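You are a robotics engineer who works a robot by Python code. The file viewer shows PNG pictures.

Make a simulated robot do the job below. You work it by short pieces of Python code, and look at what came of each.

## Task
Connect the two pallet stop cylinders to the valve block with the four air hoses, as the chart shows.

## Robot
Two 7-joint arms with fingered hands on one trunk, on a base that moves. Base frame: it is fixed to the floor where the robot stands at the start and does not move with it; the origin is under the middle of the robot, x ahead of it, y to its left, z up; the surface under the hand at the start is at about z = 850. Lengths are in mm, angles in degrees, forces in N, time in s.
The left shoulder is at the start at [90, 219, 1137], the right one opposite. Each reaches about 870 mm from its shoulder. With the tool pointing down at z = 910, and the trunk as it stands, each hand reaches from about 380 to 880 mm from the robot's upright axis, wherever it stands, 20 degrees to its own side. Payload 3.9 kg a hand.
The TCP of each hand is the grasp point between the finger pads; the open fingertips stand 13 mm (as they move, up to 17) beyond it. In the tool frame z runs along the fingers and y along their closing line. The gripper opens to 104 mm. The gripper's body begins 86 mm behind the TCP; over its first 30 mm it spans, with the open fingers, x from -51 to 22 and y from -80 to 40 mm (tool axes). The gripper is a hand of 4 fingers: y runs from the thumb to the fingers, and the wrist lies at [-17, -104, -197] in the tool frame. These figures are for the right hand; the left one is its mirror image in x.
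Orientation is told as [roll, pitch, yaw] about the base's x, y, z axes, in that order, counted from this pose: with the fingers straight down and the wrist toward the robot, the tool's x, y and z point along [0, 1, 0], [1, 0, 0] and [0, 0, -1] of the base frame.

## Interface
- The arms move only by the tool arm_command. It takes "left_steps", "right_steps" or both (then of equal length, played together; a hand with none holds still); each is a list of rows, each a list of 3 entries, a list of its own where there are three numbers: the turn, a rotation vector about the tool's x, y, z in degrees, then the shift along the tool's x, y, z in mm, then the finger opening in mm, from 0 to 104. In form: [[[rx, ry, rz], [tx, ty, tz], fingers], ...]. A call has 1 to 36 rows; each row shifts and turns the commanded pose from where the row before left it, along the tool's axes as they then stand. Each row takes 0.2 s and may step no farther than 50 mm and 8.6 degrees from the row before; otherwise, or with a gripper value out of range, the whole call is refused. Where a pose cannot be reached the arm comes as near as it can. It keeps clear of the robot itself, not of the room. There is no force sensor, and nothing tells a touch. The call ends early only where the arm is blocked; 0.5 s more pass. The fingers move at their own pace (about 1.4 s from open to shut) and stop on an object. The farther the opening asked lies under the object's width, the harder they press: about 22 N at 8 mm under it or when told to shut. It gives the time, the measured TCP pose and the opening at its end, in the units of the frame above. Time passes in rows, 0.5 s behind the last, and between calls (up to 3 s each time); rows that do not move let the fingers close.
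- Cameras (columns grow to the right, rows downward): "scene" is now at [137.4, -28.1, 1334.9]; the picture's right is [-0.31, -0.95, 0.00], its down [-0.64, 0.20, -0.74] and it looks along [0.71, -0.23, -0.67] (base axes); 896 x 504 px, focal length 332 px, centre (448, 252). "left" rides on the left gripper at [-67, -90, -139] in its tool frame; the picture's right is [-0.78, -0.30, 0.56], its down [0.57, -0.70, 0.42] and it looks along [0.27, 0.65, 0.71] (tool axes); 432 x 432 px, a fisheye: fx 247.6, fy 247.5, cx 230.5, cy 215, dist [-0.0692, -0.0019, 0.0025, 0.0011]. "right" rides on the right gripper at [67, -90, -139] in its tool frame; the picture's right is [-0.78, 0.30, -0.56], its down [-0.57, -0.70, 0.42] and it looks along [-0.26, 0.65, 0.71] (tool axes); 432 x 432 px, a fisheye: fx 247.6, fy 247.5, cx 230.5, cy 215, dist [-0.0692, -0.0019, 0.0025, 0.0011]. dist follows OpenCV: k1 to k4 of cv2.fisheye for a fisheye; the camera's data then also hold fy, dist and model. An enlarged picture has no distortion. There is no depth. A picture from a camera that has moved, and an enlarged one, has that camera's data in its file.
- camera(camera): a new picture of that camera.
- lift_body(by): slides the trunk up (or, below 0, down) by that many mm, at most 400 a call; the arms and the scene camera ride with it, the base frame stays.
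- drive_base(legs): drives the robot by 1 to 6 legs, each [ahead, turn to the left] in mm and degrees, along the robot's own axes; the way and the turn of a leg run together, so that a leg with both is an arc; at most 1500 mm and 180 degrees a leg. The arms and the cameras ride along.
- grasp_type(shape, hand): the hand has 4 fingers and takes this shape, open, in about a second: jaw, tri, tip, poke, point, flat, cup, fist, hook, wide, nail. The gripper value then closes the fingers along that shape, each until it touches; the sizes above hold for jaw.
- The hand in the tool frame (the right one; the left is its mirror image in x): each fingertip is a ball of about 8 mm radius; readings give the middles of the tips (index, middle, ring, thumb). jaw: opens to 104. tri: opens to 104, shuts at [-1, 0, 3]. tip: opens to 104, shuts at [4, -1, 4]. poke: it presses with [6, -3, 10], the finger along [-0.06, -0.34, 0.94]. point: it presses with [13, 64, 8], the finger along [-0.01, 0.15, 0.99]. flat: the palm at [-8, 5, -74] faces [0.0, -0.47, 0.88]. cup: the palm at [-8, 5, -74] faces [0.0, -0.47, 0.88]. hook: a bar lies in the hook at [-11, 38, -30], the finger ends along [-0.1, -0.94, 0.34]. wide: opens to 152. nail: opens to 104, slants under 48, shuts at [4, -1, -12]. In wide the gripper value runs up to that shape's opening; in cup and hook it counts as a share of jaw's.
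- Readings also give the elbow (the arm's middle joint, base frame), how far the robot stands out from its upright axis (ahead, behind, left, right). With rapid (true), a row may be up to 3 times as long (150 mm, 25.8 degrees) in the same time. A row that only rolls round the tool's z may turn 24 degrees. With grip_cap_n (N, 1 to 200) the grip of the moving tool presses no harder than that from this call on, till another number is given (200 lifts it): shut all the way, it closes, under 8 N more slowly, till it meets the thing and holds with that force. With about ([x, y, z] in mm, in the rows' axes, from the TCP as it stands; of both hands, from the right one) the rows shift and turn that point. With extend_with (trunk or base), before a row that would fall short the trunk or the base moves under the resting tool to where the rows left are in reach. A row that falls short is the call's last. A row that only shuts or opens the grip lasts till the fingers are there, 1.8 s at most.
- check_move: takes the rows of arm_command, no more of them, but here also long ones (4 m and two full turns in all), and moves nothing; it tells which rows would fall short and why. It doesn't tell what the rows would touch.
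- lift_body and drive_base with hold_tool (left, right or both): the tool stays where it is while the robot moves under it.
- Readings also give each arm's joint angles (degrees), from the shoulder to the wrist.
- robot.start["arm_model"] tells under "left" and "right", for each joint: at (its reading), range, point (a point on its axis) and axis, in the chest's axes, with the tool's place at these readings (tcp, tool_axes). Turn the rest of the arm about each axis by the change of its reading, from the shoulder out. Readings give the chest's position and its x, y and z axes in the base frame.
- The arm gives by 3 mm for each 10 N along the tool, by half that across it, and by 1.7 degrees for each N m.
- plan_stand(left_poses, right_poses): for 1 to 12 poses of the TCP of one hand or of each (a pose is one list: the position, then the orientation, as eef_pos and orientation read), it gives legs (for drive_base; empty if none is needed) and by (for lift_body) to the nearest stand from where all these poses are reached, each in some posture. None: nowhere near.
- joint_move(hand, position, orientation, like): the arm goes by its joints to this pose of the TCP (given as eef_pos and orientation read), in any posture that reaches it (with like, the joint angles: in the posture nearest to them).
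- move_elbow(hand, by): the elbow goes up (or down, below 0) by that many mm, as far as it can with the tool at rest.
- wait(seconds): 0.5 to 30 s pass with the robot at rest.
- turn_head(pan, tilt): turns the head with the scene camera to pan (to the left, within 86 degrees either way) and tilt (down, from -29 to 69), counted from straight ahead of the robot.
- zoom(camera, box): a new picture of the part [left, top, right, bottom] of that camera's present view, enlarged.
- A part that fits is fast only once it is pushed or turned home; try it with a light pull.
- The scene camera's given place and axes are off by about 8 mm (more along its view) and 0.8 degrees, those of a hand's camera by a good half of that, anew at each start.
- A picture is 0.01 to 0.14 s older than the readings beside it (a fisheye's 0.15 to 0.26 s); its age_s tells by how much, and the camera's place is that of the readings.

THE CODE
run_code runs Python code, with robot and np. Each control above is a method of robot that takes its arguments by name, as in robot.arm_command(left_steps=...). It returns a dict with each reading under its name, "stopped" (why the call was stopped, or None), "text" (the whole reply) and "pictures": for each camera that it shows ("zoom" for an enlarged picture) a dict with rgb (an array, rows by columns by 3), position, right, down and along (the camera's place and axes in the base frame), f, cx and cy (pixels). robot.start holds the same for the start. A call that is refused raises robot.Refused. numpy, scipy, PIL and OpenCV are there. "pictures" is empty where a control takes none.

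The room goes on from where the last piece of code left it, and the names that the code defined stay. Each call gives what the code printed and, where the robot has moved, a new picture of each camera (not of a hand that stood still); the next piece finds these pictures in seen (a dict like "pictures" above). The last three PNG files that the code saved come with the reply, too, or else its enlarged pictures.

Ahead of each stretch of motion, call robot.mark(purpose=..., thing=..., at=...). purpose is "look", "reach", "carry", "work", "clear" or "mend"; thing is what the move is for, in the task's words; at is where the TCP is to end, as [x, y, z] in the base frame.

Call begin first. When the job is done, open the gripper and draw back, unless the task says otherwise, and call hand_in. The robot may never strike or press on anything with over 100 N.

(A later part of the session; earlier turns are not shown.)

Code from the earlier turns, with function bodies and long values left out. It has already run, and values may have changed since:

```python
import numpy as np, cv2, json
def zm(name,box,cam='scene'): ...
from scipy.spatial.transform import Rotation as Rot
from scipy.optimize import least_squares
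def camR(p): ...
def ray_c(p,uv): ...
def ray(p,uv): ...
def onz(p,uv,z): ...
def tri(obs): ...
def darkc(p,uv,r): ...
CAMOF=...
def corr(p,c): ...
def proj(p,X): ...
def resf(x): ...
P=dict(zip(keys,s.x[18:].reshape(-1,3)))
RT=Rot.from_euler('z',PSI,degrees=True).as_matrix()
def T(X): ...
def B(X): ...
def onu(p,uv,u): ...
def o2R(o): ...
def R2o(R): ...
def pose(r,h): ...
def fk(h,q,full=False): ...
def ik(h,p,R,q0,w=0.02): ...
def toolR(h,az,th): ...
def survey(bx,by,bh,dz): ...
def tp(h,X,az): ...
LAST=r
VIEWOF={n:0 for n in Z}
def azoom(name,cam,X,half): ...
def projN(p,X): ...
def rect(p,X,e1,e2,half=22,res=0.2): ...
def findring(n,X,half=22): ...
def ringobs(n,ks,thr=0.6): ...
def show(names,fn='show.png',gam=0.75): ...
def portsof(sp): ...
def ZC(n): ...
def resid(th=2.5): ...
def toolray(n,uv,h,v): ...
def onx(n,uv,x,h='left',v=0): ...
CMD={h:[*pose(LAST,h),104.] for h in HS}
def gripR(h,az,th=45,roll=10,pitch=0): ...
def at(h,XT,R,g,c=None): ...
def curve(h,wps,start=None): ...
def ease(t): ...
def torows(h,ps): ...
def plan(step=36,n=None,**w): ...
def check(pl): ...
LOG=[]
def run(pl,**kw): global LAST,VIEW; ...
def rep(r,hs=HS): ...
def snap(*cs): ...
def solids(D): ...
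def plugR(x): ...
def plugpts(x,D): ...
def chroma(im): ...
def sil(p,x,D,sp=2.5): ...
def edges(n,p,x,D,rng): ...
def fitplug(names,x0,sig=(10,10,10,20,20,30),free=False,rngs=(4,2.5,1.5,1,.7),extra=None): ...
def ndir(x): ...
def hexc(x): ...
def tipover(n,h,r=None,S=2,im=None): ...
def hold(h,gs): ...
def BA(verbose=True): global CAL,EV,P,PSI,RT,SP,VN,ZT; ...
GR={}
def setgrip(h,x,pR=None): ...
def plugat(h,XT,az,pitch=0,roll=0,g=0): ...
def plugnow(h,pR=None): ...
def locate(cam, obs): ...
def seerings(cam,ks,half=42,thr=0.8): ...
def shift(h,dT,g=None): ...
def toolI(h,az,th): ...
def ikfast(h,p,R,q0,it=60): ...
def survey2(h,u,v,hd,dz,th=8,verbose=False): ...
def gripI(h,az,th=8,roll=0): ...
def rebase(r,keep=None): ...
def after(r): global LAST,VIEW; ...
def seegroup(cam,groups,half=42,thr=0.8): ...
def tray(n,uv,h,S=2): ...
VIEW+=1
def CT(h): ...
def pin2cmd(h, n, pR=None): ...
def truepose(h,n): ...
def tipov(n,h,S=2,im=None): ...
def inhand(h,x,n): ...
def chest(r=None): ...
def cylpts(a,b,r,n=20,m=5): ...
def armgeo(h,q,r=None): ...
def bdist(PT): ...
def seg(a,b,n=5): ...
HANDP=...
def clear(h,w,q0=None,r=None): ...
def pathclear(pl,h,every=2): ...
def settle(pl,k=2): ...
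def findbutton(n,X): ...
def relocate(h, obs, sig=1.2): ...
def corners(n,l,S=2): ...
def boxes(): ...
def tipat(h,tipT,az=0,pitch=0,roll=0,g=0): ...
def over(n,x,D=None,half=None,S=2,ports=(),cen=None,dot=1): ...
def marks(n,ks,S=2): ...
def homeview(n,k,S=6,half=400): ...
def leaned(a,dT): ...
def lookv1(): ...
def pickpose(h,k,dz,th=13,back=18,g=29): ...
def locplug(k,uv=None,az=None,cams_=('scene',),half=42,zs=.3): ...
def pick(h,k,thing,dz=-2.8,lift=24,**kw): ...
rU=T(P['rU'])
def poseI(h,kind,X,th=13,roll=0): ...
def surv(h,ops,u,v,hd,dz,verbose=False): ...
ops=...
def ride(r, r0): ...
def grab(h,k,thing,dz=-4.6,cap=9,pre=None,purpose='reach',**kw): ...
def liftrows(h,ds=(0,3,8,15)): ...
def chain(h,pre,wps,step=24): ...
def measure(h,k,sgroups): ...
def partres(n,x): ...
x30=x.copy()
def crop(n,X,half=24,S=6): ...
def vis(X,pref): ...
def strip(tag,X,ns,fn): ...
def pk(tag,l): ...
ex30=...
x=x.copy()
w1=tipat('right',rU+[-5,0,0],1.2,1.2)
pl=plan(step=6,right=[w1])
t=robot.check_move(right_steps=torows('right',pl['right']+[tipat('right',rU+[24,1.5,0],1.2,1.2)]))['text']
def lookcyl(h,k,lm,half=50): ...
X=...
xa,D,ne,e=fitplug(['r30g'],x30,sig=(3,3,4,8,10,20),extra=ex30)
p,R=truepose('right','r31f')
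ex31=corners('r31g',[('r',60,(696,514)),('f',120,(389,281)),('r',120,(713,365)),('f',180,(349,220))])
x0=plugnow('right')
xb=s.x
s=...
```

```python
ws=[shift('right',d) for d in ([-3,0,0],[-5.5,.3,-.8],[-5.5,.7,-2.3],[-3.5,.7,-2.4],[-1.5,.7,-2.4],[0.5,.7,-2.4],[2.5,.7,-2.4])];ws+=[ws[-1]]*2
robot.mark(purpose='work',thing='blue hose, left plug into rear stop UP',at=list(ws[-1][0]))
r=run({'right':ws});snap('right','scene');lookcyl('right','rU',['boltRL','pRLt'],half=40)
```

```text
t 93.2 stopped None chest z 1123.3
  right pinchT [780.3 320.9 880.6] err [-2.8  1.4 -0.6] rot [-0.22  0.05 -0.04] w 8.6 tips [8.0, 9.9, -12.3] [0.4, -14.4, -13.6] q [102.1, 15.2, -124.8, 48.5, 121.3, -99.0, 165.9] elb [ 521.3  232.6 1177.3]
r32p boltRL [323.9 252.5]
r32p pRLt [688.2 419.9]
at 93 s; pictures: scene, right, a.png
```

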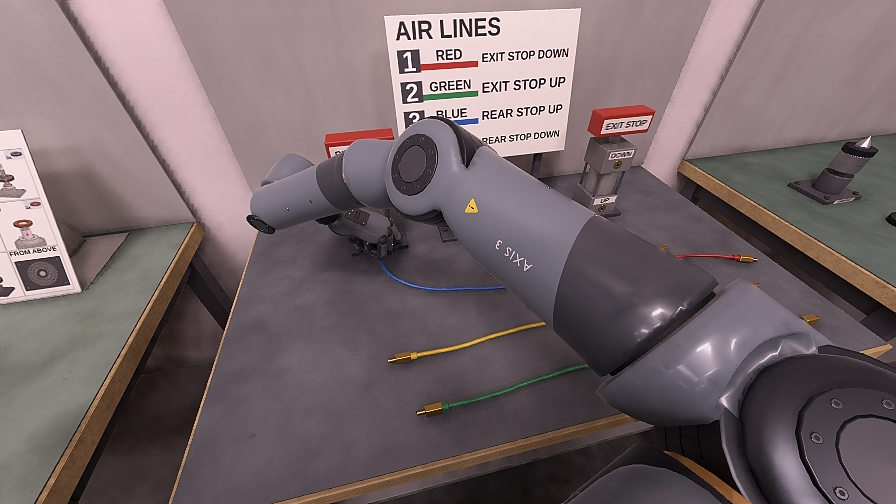

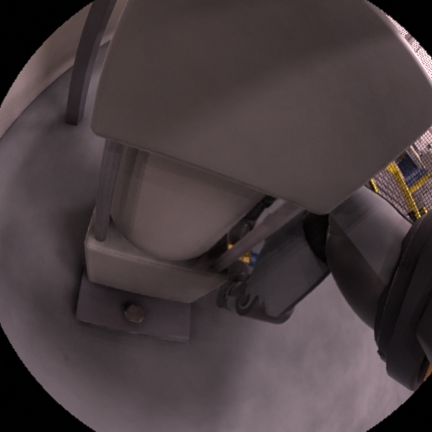

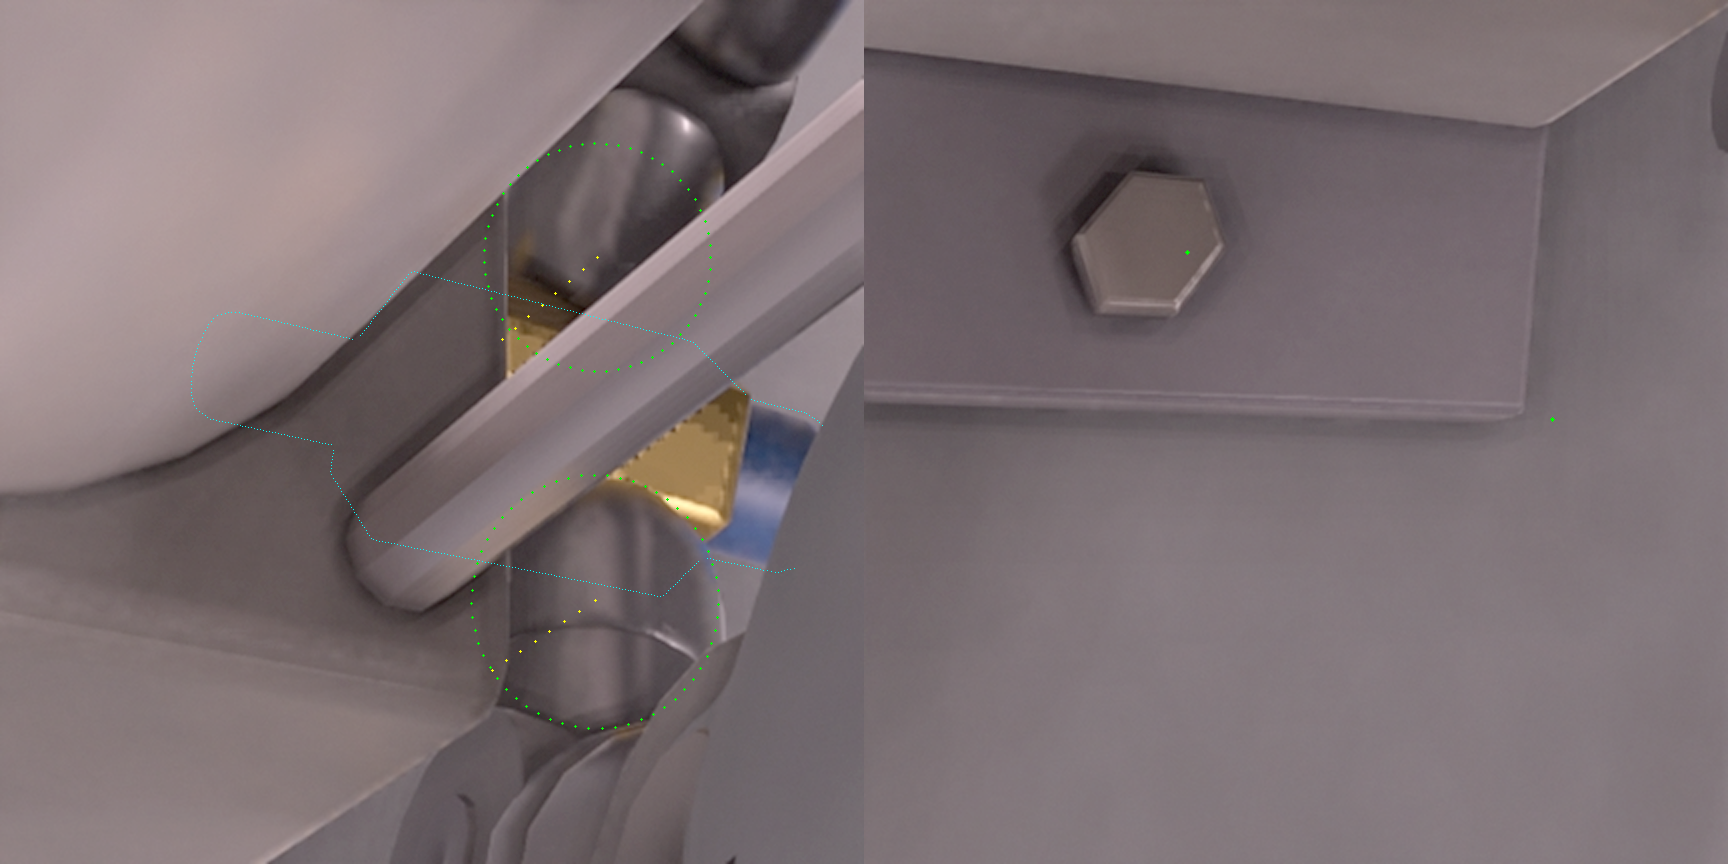

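```python
def leaner(h):
    p,R=CMD[h][:2];ti,tt=[p+R@np.array(LAST[h+'_fingertips'][i]) for i in (0,3)];ax=(tt-ti)/np.linalg.norm(tt-ti)*(1 if h=='right' else -1);cpt=(ti+tt)/2
    def f(a,dT):
        Q=Rot.from_rotvec(np.radians(-a)*ax).as_matrix();return [cpt+Q@(p-cpt)+B(dT),Q@R,0]
    return f
L=leaner('right')
ws=[L(1.5,[2,0,0]),L(3,[4.5,.2,0]),L(4.5,[7,.5,0]),L(5,[9.5,.9,0]),L(5,[11.5,1.2,0]),L(5,[13.5,1.4,0])];ws+=[ws[-1]]*2
print(clear('right',L(5,[9,0,0])));print(robot.check_move(right_steps=torows('right',ws))['text'])
robot.mark(purpose='work',thing='blue hose, left plug into rear stop UP',at=list(ws[-1][0]))
r=run({'right':ws});snap('right','scene');lookcyl('right','rU',['boltRL','pRLt'],half=40)
```

```text
(array([ 105.4,   12.7, -133.5,   49.9,  126.8,  -92.5,  167.3]), np.float64(0.0), 'arm', (13.9, 'rup'), 'cam', (14.5, 'rhead'), 'hand', (-4.3, 'rlo'))
every row is in reach
right fingertips at the last pose, as now bent (base frame): [[841.0, 150.0, 882.0], [824.0, 175.0, 922.0], [808.0, 187.0, 925.0], [847.0, 176.0, 882.0]]
t 95.0 stopped None chest z 1123.0
  right pinchT [787.9 318.7 881.1] err [-8.9 -2.2 -0. ] rot [-0.08  0.5  -0.42] w 8.2 tips [7.5, 9.8, -10.5] [-1.7, -14.2, -15.6] q [102.6, 15.3, -125.8, 50.2, 119.4, -95.8, 169.3] elb [ 520.7  233.4 1182.8]
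r33p boltRL [363.6 261. ]
r33p pRLt [722.9 421.9]
at 95 s; pictures: scene, right, a.png
```

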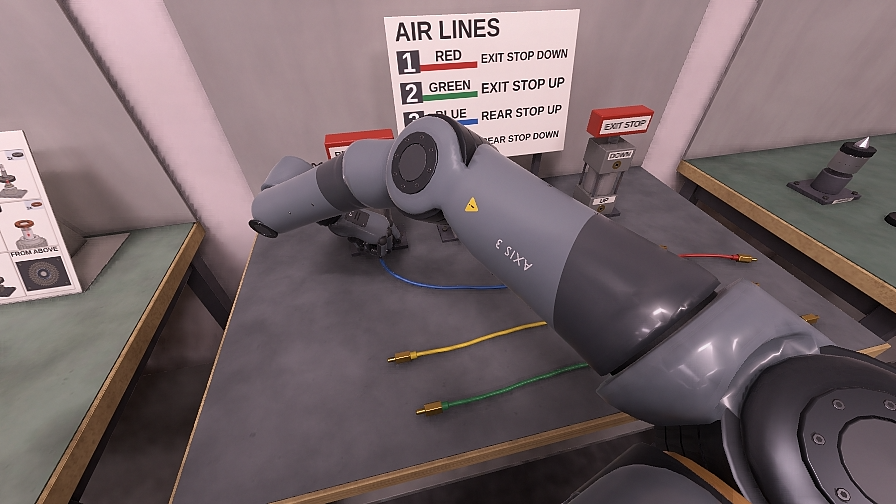

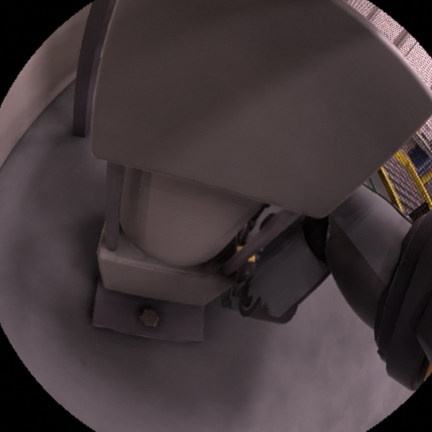

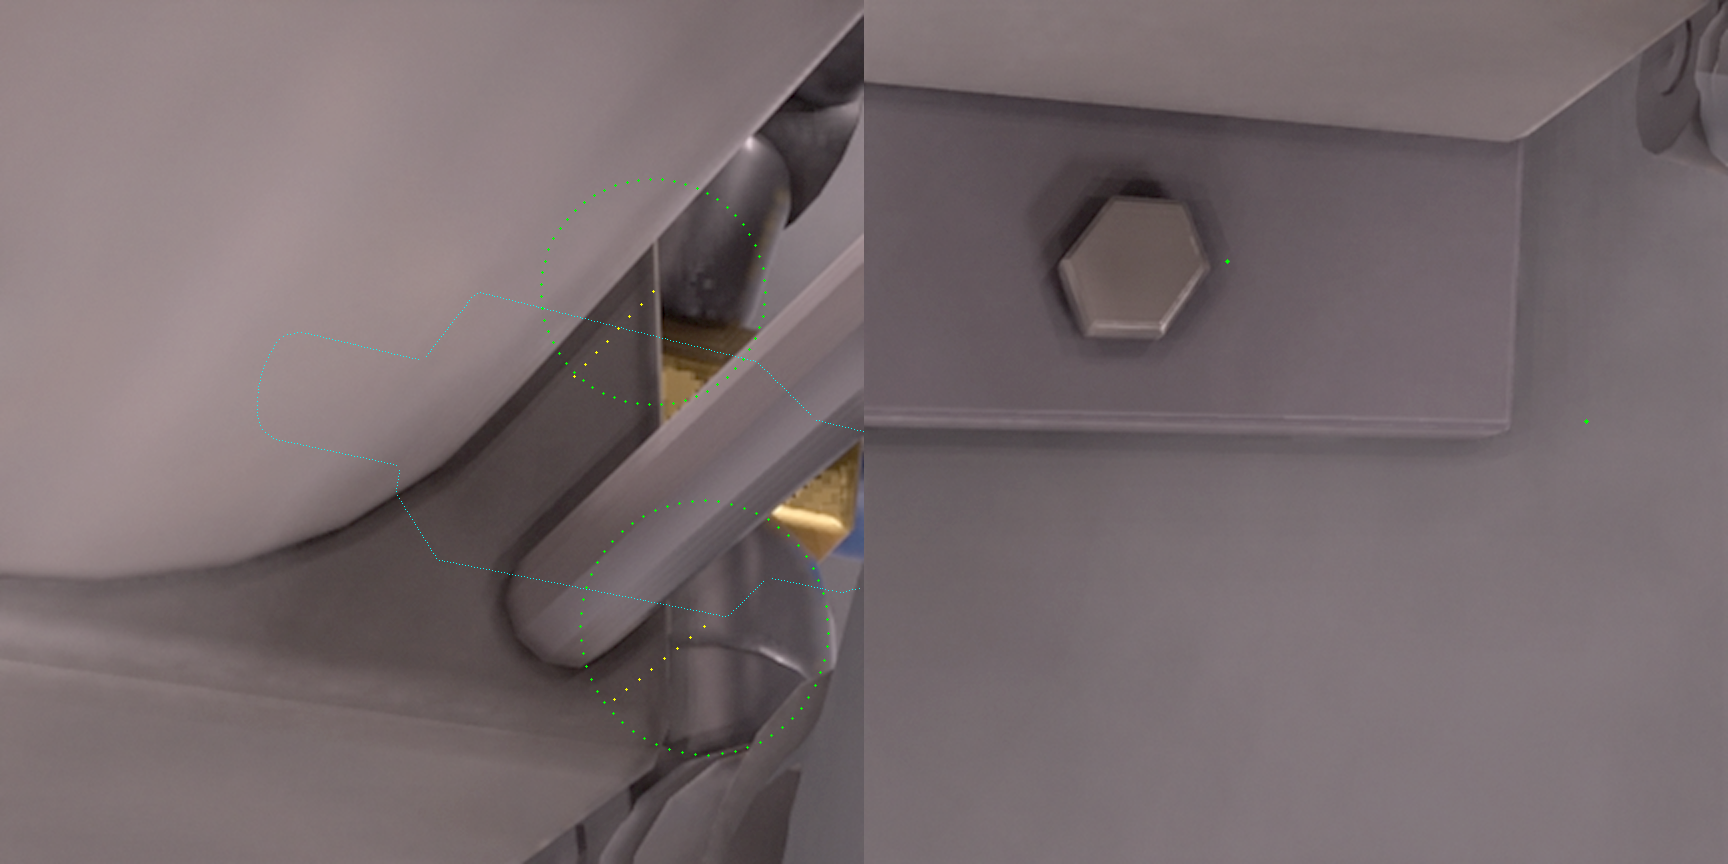

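```python
relocate('right',[('r33p',P['boltRL'],np.array((1135-864,263))/2),('r33p',P['pRLt'],np.array((1509-864,423))/2)],sig=6)
p,R=truepose('right','r33f');print([T(p+R@np.array(LAST['right_fingertips'][i]))-rU for i in (0,3)])
print([T(onz(ZC('r33f'),np.array((848,527))/2,rU[2]+dz))-rU for dz in (7,8.7,10)])
relocate('right',[('r32p',P['boltRL'],np.array((1148-864,240))/2),('r32p',P['pRLt'],np.array((1523-864,406))/2)],sig=6)
print([T(onz(ZC('r32f'),np.array((728,518))/2,rU[2]+dz))-rU for dz in (7,8.7,10)])
azoom('s33f','scene',P['rU'],42);show([homeview('s33f','rU',S=3)],'a.png',.6)
```

```text
shift T [-7.9 -0.4  0.6] res [ 0.3 -0.3 -0.1  0.3]
[array([-15.8, -12. ,  -1.1]), array([-17.4,  14. ,   1.9])]
[array([-25.6,   7.8,   7. ]), array([-24.6,   8.7,   8.7]), array([-23.9,   9.3,  10. ])]
shift T [-3.5  0.8 -0.8] res [ 0.3 -0.3 -0.2  0.4]
[array([-29.4,   9.6,   7. ]), array([-28.3,  10.5,   8.7]), array([-27.4,  11.2,  10. ])]
crop [955 454]
at 95 s; pictures: a.png
```

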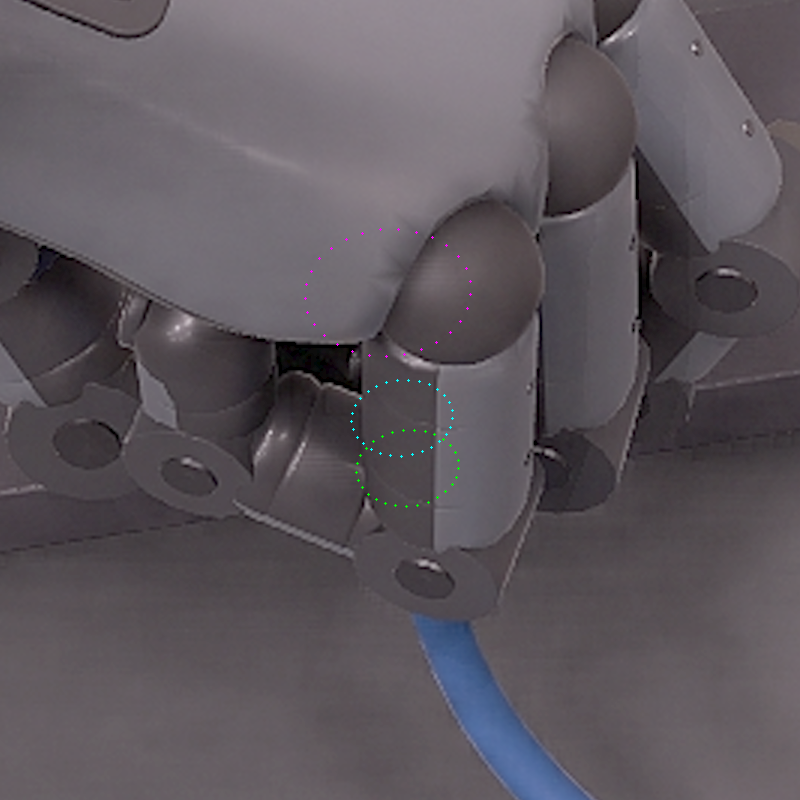

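```python
p,R=truepose('right','r33f');H=(p+HANDP@R.T)@RT
for a,b in zip(HANDP,H):
    d=bdist(b[None])
    if d[0]<6: print(a,b-rU,d)
G,_=armgeo('right',LAST['right_joint angles']);print([bdist(cylpts(*g)@RT) for g in G])
zm('r33g',[200,190,360,350],'right');CAMOF['r33g']='right';VIEWOF['r33g']=VIEW
azoom('s33g','scene',B(rU+[-10,50,60]),42);show([marks('r33g',[]),'s33g'],'a.png',.55)
```

```text
[  8.6 -24.5 -14. ] [-4.1 20.3  2.1] (4.2, 'rlo')
[  9.2 -31.  -15. ] [-1.6 26.3  3.2] (1.6, 'rlo')
[  9.9 -37.5 -16. ] [ 0.9 32.4  4.2] (-0.9, 'rlo')
[ 10.5 -44.  -17. ] [ 3.5 38.4  5.2] (2.4, 'rlo')
[ 10.5 -44.  -17. ] [ 3.5 38.4  5.2] (2.4, 'rlo')
[ 10.6 -46.  -18.8] [ 4.  40.3  6.9] (4.3, 'rlo')
[ 22. -35. -86.] [-0.8 31.2 75.2] (3.8, 'rmid')
[(30.2, 'rhead'), (95.2, 'rup'), (100.9, 'rhead'), (16.6, 'rup')]
at 95 s; pictures: a.png
```

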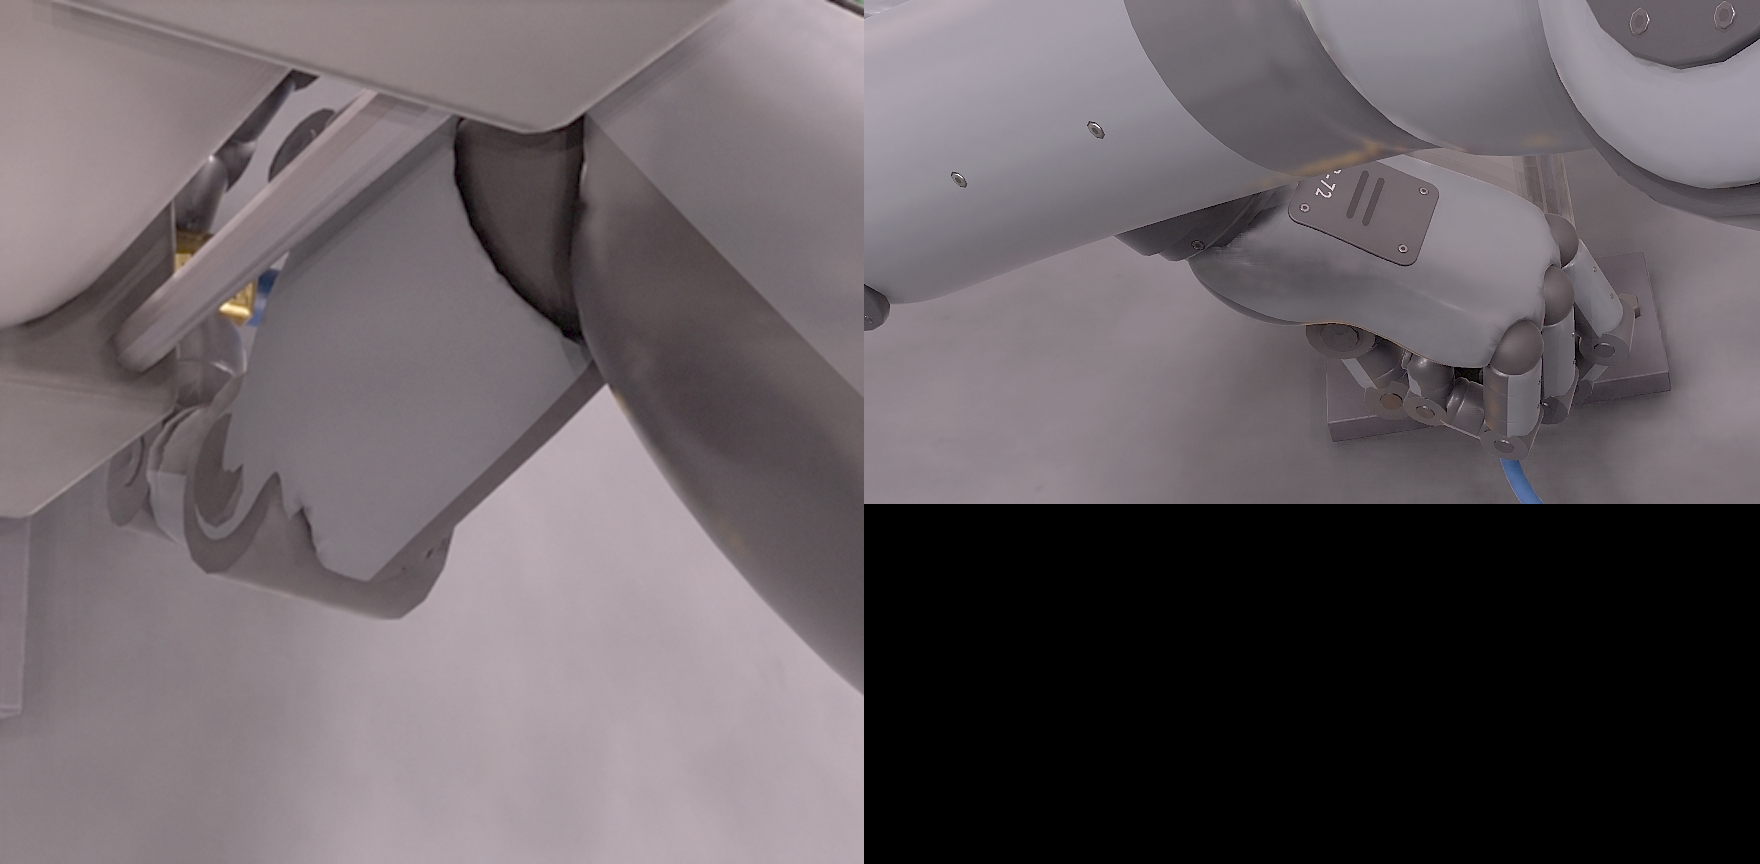

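```python
ws=[shift('right',d,g) for d,g in (([-4,0,0],0),([-7.5,-.3,0],0),([-9,-.6,0],21),([-14,-.8,0],22),([-20,-.8,0],22),([-24.5,-.8,-.3],22),([-24.5,-.8,-.3],0),([-24.5,-.8,-.3],0))]
robot.mark(purpose='work',thing='blue hose, left plug into rear stop UP',at=list(ws[-1][0]))
r=run({'right':ws});snap('right','scene')
def lookhome(h,k,lm,roll=0,half=44):
    v=VIEW;n='%s%df'%(h[0],v);xh=np.r_[T(P[k]),0,0,roll];azoom(n,h,B(xh[:3]+[-18,0,0]),half);pin2cmd(h,n);m='%s%dp'%(h[0],v);azoom(m,h,np.mean([P[l] for l in lm],0),45)
    show([tipov(n,h),marks(m,lm)],'a.png',.6)
lookhome('right','rU',['boltRL','pRLt'])
```

```text
t 98.1 stopped None chest z 1124.3
  right pinchT [771.2 319.7 879.3] err [-1.  -0.3 -1.5] rot [-0.02  0.37 -0.31] w 6.0 tips [7.5, 7.4, -12.7] [0.7, -12.4, -14.9] q [108.6, 16.0, -131.8, 59.6, 126.5, -90.6, 172.3] elb [ 513.3  234.9 1212.1]
r34p boltRL [324.2 247.6]
r34p pRLt [695.9 406.5]
at 98 s; pictures: scene, right, a.png
```

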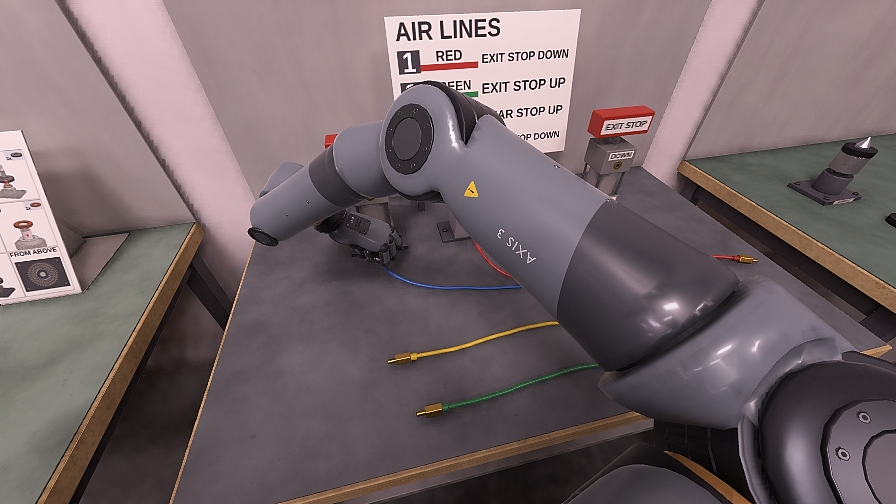

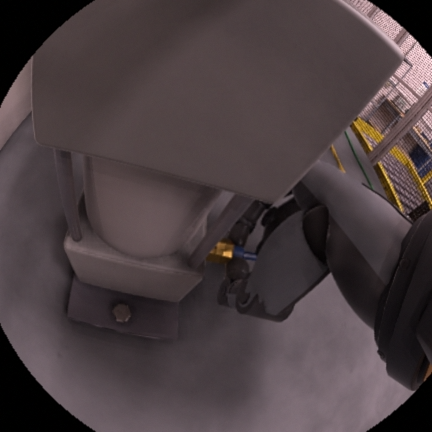

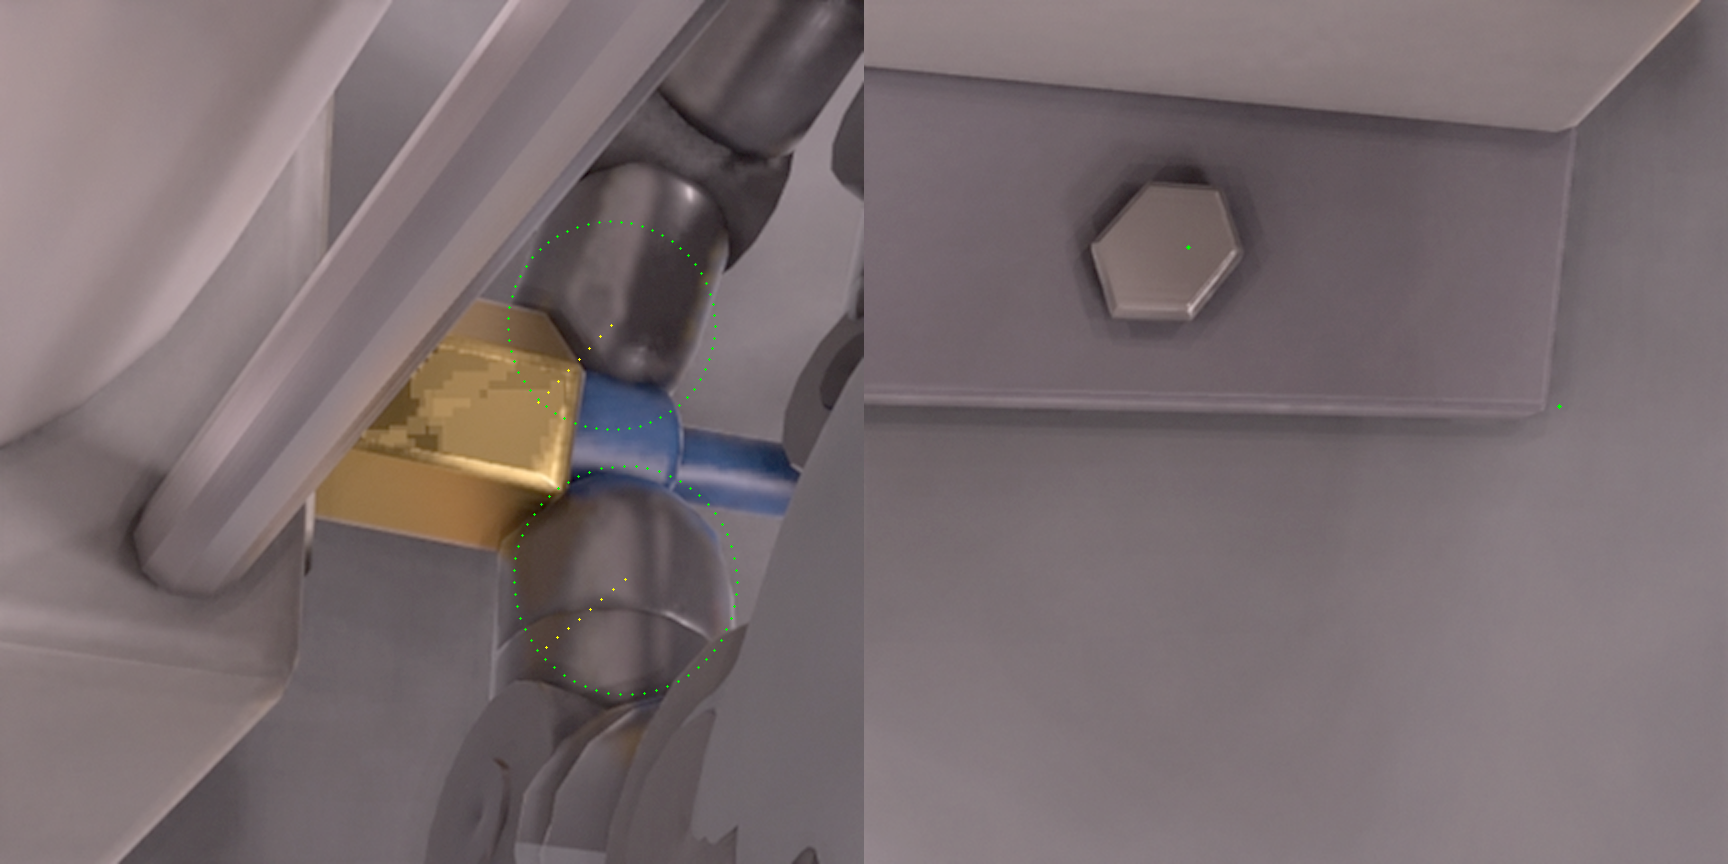

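```python
relocate('right',[('r34p',P['boltRL'],np.array((1167-864,248))/2),('r34p',P['pRLt'],np.array((1545-864,401))/2)],sig=6)
p,R=truepose('right','r34f');print([T(p+R@np.array(LAST['right_fingertips'][i]))-rU for i in (0,3)])
print([T(onz(ZC('r34f'),np.array((560,486))/2,rU[2]+dz))-rU for dz in (4,5.7,7.7)])
ws=[shift('right',d) for d in ([2.5,0,0],[5,.2,0],[7.5,.5,0],[10,.8,0],[12,1,0])];ws+=[ws[-1]]*2
r=run({'right':ws});snap('right','scene');lookhome('right','rU',['boltRL','pRLt'])
```

```text
shift T [-1.7  0.1 -0.2] res [ 0.3 -0.5 -0.2  0.5]
[array([-33.7,  -9.8,  -0.1]), array([-33.9,  11.3,   0.6])]
[array([-27.3,   6.7,   4. ]), array([-26.5,   7.5,   5.7]), array([-25.6,   8.6,   7.7])]
t 99.6 stopped None chest z 1124.5
  right pinchT [776.4 320.1 881.6] err [-7.8 -0.9  0.8] rot [-0.05  0.28 -0.51] w 4.4 tips [8.6, 8.1, -11.9] [-1.3, -10.7, -13.8] q [106.6, 14.8, -131.3, 55.3, 125.8, -92.2, 170.6] elb [ 512.8  239.3 1201.2]
r35p boltRL [377.6 256.2]
r35p pRLt [741.7 416. ]
at 100 s; pictures: scene, right, a.png
```

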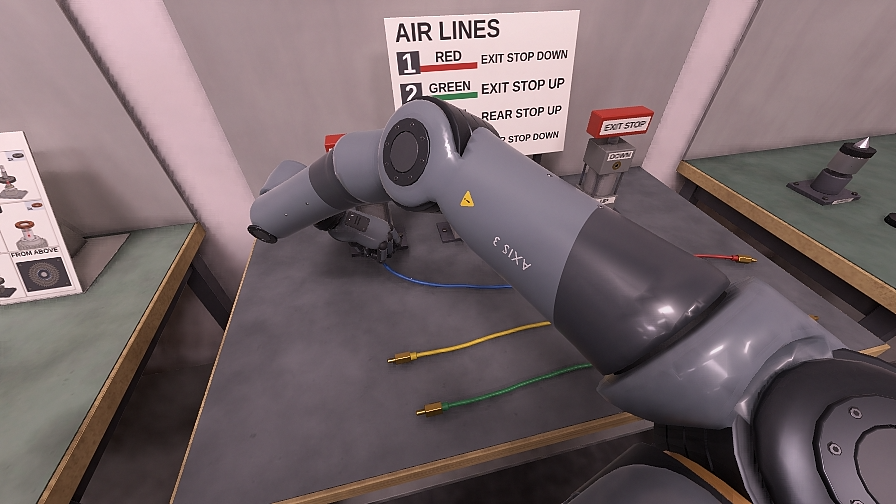

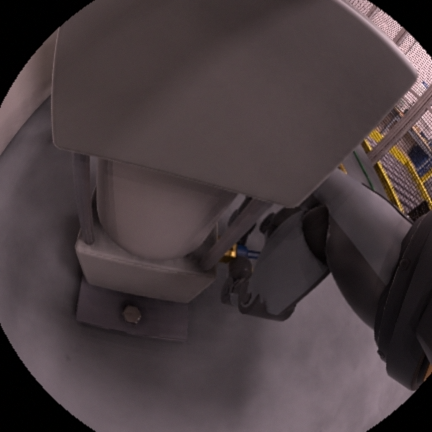

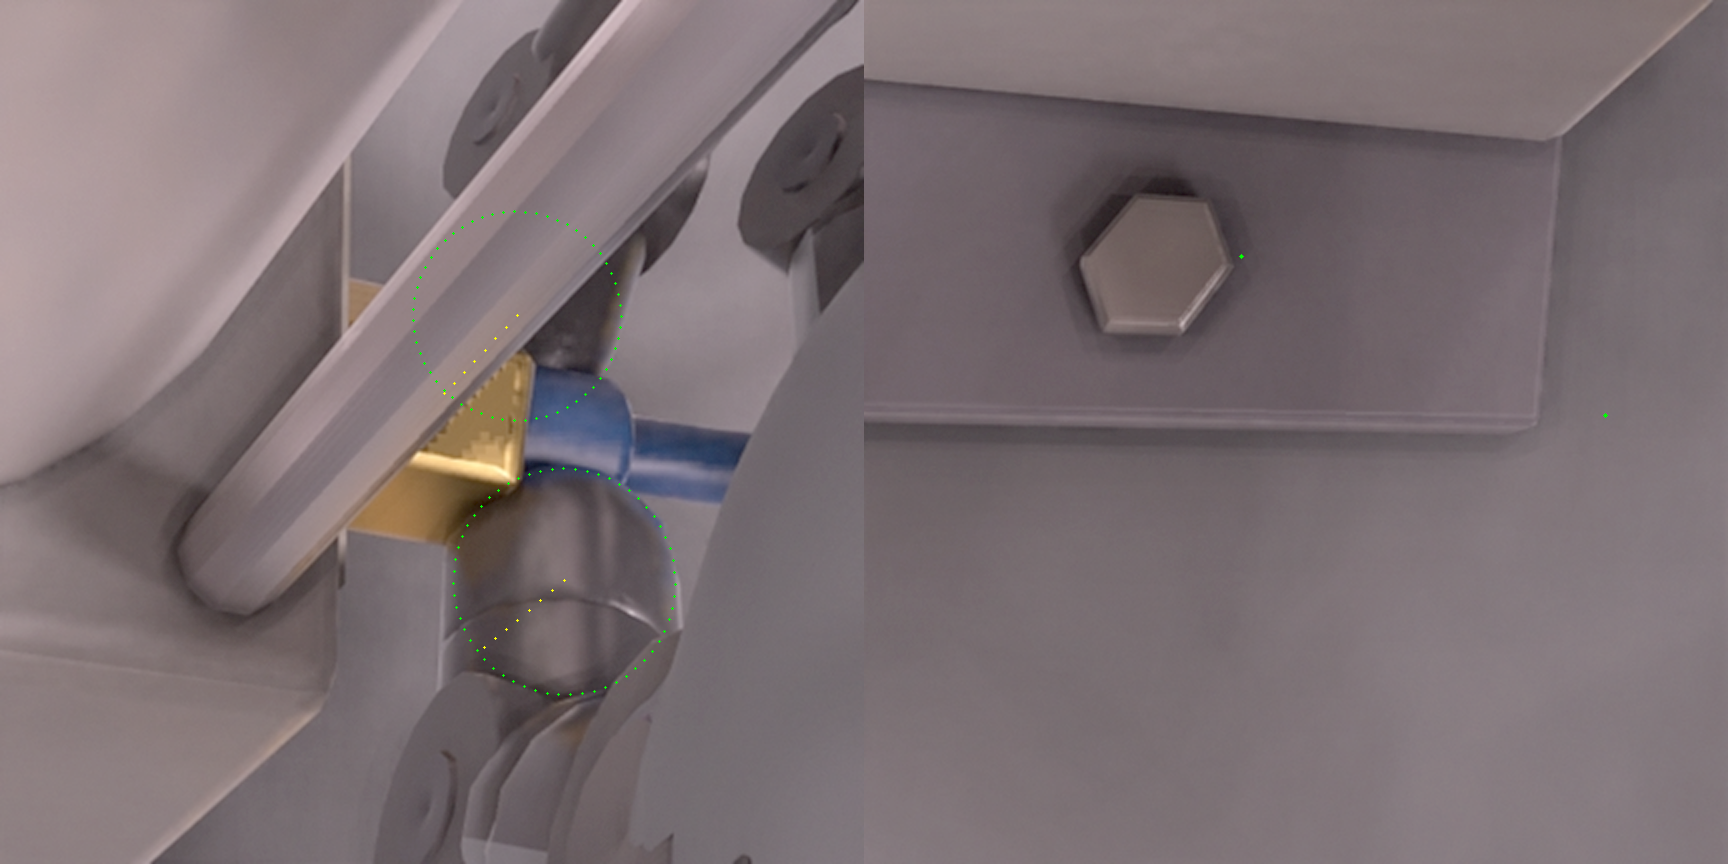

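```python
relocate('right',[('r35p',P['boltRL'],np.array((1157-864,261))/2),('r35p',P['pRLt'],np.array((1535-864,417))/2)],sig=6)
p,R=truepose('right','r35f');print([T(p+R@np.array(LAST['right_fingertips'][i]))-rU for i in (0,3)])
print([T(onz(ZC('r35f'),np.array((516,483))/2,rU[2]+dz))-rU for dz in (4,5.7,7.7)])
```

```text
shift T [-7.1 -0.5  0.7] res [ 0.3 -0.5 -0.2  0.5]
[array([-26.1, -10.5,   0.2]), array([-29.5,  10.6,   0. ])]
[array([-23.9,   5.6,   4. ]), array([-23.1,   6.5,   5.7]), array([-22.2,   7.6,   7.7])]
at 100 s; pictures: none, as the robot has not moved
```

```python
seegroup('scene',[['eD']]);show(locplug('yelL',(402,359),90),'a.png')
def releaseplan(h,lag,wps,step=36,lat=0):
    pre=[shift(h,d,g) for d,g in (([-lag*.55,0,0],0),([-lag-1,lat*.5,0],0),([-lag-3.5,lat,0],0),([-lag-3.5,lat,0],0),([-lag-3.5,lat,0],18),([-lag-4,lat,1],29))]
    p,R,_=pre[-1];return settle(chain(h,pre,[[p+B([-10,0,42]),R,29]]+wps,step))
pl=releaseplan('right',7,[[B([650,315,950]),gripI('right',25,12),29],pickpose('right','yelL',28,th=11,back=18.5)],lat=-.6)
print(len(pl['right']));pathclear(pl,'right')
print(robot.check_move(right_steps=torows('right',pl['right']+[pickpose('right','yelL',-4.6,th=11,back=18.5)]))['text'])
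```

```text
s35eD eD 0.96 [-0.4 -0.2]
VN ('scene', 35) [ 0.11  0.06 -0.04 -0.    0.01  0.01] res [0. 0.]
yelL [533.  315.8 857.4  88.3  -2.6   2.8] [158] 0.26
29
clear {'arm': (23.5, 'rup'), 'cam': (0.5, 'rhead'), 'hand': (5.8, 'rlo')} ik err 19.9 end q [-13.  -8. -40. 137. -42. -98.  47.]
right hand would fall short: row 21, 22, 23, 24, 25, 26 (row 21: joint 3, 4, 7 at its end (1 is at the shoulder); short by 6.0 mm and 2.0 degrees; another posture of the arm reaches the last pose; with extend_with the robot looks for a place from which the rows are in reach)
right fingertips at the last pose, as now bent (base frame): [[589.0, 190.0, 855.0], [567.0, 171.0, 895.0], [556.0, 154.0, 898.0], [568.0, 191.0, 855.0]]
at 100 s; pictures: scene, a.png
```

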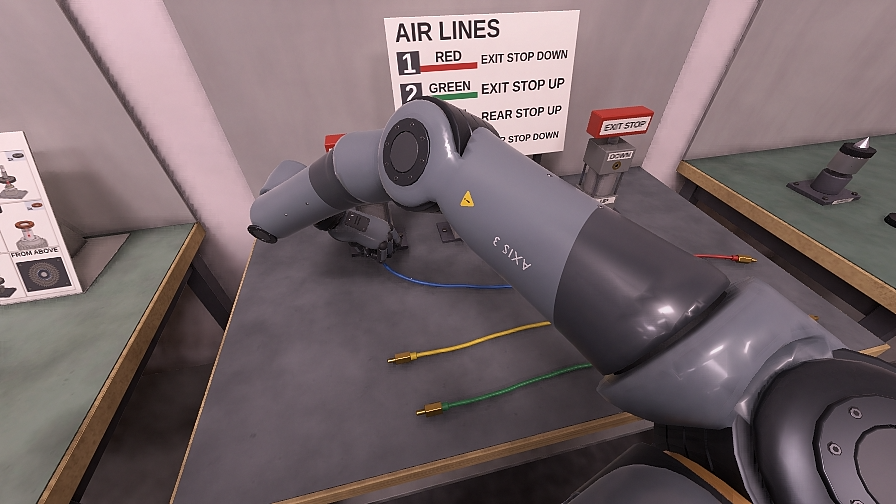

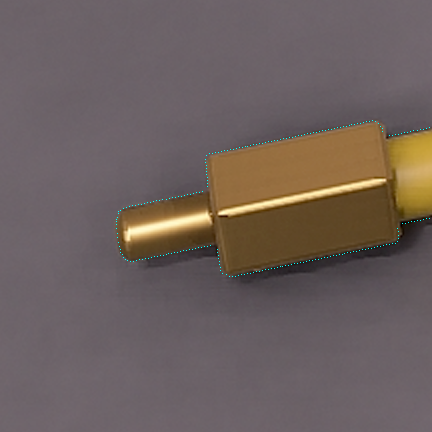

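```python
def releaseplan(h,lag,wps,step=36,lat=0,out=(-28,0,26)):
    pre=[shift(h,d,g) for d,g in (([-lag*.55,0,0],0),([-lag-1,lat*.5,0],0),([-lag-3.5,lat,0],0),([-lag-3.5,lat,0],0),([-lag-3.5,lat,0],18),([-lag-4,lat,1],29))]
    p,R,_=pre[-1];return chain(h,pre,[[p+B(out),R,29]]+wps,step)
pl=releaseplan('right',7,[[B([675,325,925]),gripI('right',45,12),29]],lat=-.6,out=(-22,5,24),step=32)
print(len(pl['right']));pathclear(pl,'right',1)
t=robot.check_move(right_steps=torows('right',pl['right']))['text'];print(t);assert 'every row' in t
```

```text
22
clear {'arm': (23.5, 'rup'), 'cam': (5.4, 'rhead'), 'hand': (5.8, 'rlo')} ik err 0 end q [ 89.  59. -91. 125.  61. -97. 150.]
every row is in reach
right fingertips at the last pose, as now bent (base frame): [[734.0, 186.0, 939.0], [705.0, 179.0, 979.0], [687.0, 170.0, 982.0], [716.0, 197.0, 939.0]]
at 100 s; pictures: scene
```

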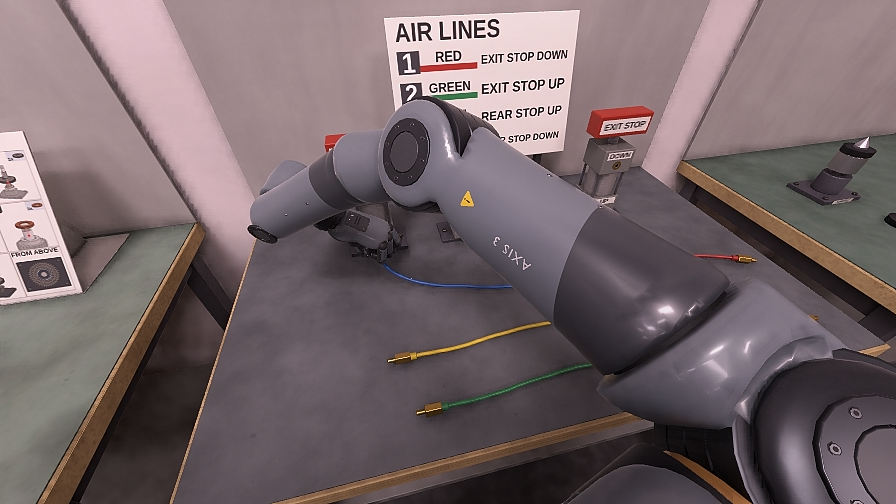

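```python
pl=releaseplan('right',7,[[B([675,325,925]),gripI('right',45,12),29]],lat=-.6,out=(-30,8,22),step=32);pathclear(pl,'right',1)
robot.mark(purpose='clear',thing='blue hose, left plug (light pull, let go)',at=list(pl['right'][-1][0]))
r=run(pl,grip_cap_n=7)
robot.mark(purpose='reach',thing='yellow hose, left plug',at=list(pickpose('right','yelL',28)[0]))
r0=LAST;r=robot.lift_body(by=125,hold_tool='right');after(r);CMD['left'][0]=pose(r,'left')[0];rep(r)
pl=settle(plan(step=30,right=[pickpose('right','yelL',28,th=11,back=18.5)]))
print(robot.check_move(right_steps=torows('right',pl['right']+[pickpose('right','yelL',-4.6,th=11,back=18.5)]))['text'])
```

```text
clear {'arm': (23.5, 'rup'), 'cam': (9.4, 'rhead'), 'hand': (5.8, 'rlo')} ik err 0 end q [ 89.  59. -91. 125.  61. -97. 150.]
t 106.0 stopped None chest z 1123.6
  right pinchT [673.7 327.6 939.2] err [-1.7  1.1  1.1] rot [-0.35  0.21 -0.37] w 28.9 tips [8.7, 21.0, -11.9] [0.0, -23.2, -13.3] q [141.8, 34.7, -142.2, 124.7, 89.8, -52.3, 161.4] elb [ 434.9  161.8 1377.6]
t 108.6 stopped None chest z 1247.1
  left pinchT [ 435.   770.1 1148.2] err [0. 0. 0.] rot [-0.12  0.07 -0.03] w 57.7 tips [-9.6, 36.5, 3.5] [-0.4, -37.5, 4.0] q [43.7, 140.9, -47.5, 143.9, 98.4, -32.2, 37.7] elb [  -2.9  710.9 1442.1]
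  right pinchT [674.1 327.8 939. ] err [-1.3  1.3  0.9] rot [-0.42  0.14 -0.37] w 28.9 tips [8.7, 21.0, -11.9] [0.0, -23.2, -13.3] q [112.2, 38.2, -133.0, 118.1, 65.5, -65.1, 172.3] elb [ 523.9  134.1 1380.6]
every row is in reach
right fingertips at the last pose, as now bent (base frame): [[601.0, 185.0, 855.0], [566.0, 174.0, 885.0], [554.0, 157.0, 889.0], [557.0, 197.0, 854.0]]
at 109 s; pictures: scene, right, left
```

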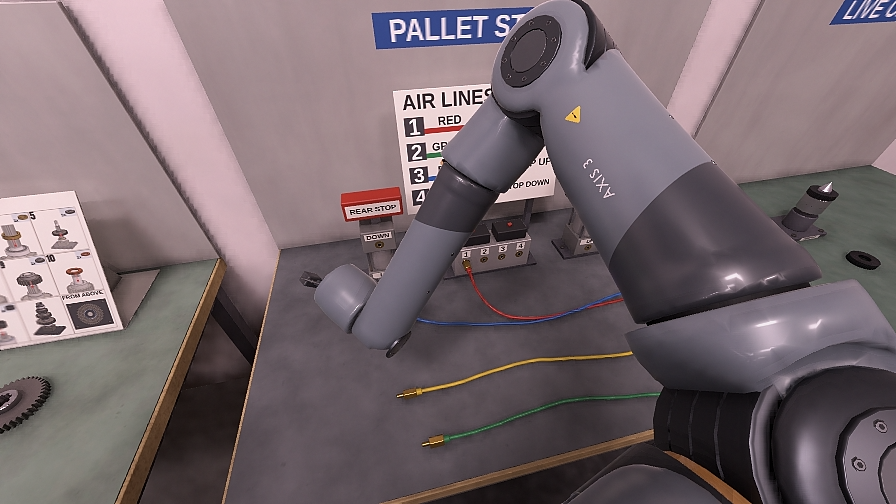

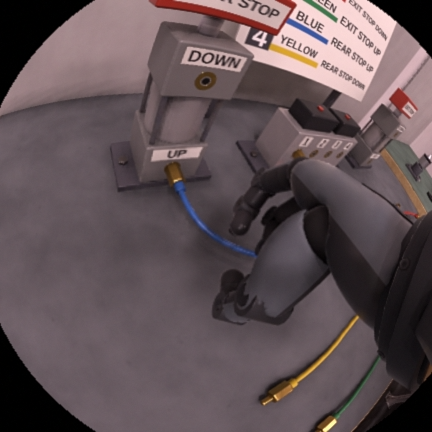

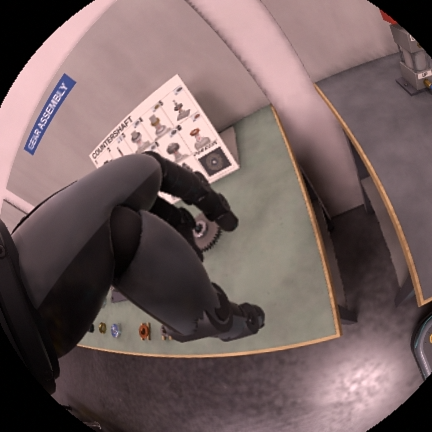

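```python
snap('right','scene');seegroup('right',[['rD']],half=36);azoom('r37U','right',P['rU']+B([-12,0,0]),36)
x,D,ne,e=fitplug(['r37U'],np.r_[rU,0,0,-20],sig=(3,.3,.3,3,3,20));print(x-np.r_[rU,0,0,0],ne)
show([homeview('r37U','rU',S=2,half=400),over('r37U',x,half=400)],'a.png',.6)
rD=T(P['rD']);GR0=GR['right']
def dry(h,wps):
    rows=torows(h,wps);print(robot.check_move(**{h+'_steps':rows})['text'])
wp=[pickpose('right','yelL',28,th=11),pickpose('right','yelL',-4.6,th=11),plugat('right',[560,330,930],70),plugat('right',[660,335,990],25),plugat('right',rD+[-28,0,0],0),plugat('right',rD+[12,0,0],0)]
dry('right',wp)
for dz in (60,125): print(dz,surv('right',ops,110.8,297,15.4,dz,verbose=True))
```

```text
r37rD rD 0.95 [-0.   1.3]
VN ('right', 37) [ 0.43 -0.88 -0.47  0.02  0.01  0.01] res [ 0.  -0.1]
[  0.3   2.5   4.4   8.4  17.1 -17.4] [139]
crop [ 86 135]
right hand would fall short: row 4, 5 (row 4: joint 6, 7 at its end (1 is at the shoulder); short by 48.0 mm and 21.0 degrees; another posture of the arm reaches the last pose; with extend_with the robot looks for a place from which the rows are in reach)
right fingertips at the last pose, as now bent (base frame): [[840.0, 138.0, 1000.0], [835.0, 173.0, 1030.0], [820.0, 186.0, 1037.0], [856.0, 180.0, 998.0]]
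rU 0.0 [  82.   16.  -92.   43.   81. -105.  166.] [ 525.  207. 1149.]
yelL 0.0 [ -5.  31. -48. 135. -19. -91.  85.] [263. -29. 924.]
rD 0.0 [ 108.   19. -124.   52.  120.  -99.  163.] [ 515.  224. 1273.]
grnL 0.0 [-45.   8. -48. 142. -47. -70.  60.] [ 42.  51. 966.]
v2 0.0 [ 64.  67. -74.  88.  76. -95. 158.] [ 495.  -52. 1175.]
60 [ 6.2  8.7  9.2  1.8 13.5]
rU 7.2 [  77.   -2. -104.   12.   88.  -96.  154.] [ 475.  272. 1162.]
yelL 0.0 [  3.  44. -59. 128. -15. -83. 103.] [ 313.  -68. 1024.]
rD 0.0 [ 101.   15. -124.   48.  117.  -95.  164.] [ 520.  230. 1296.]
grnL 0.0 [-24.  39. -55. 135. -36. -77.  95.] [ 177.  -80. 1026.]
v2 0.0 [ 48.  57. -57.  82.  61. -98. 155.] [ 485.  -40. 1163.]
125 [-7.2 15.9  7.7  8.8 17. ]
at 109 s; pictures: scene, a.png
```

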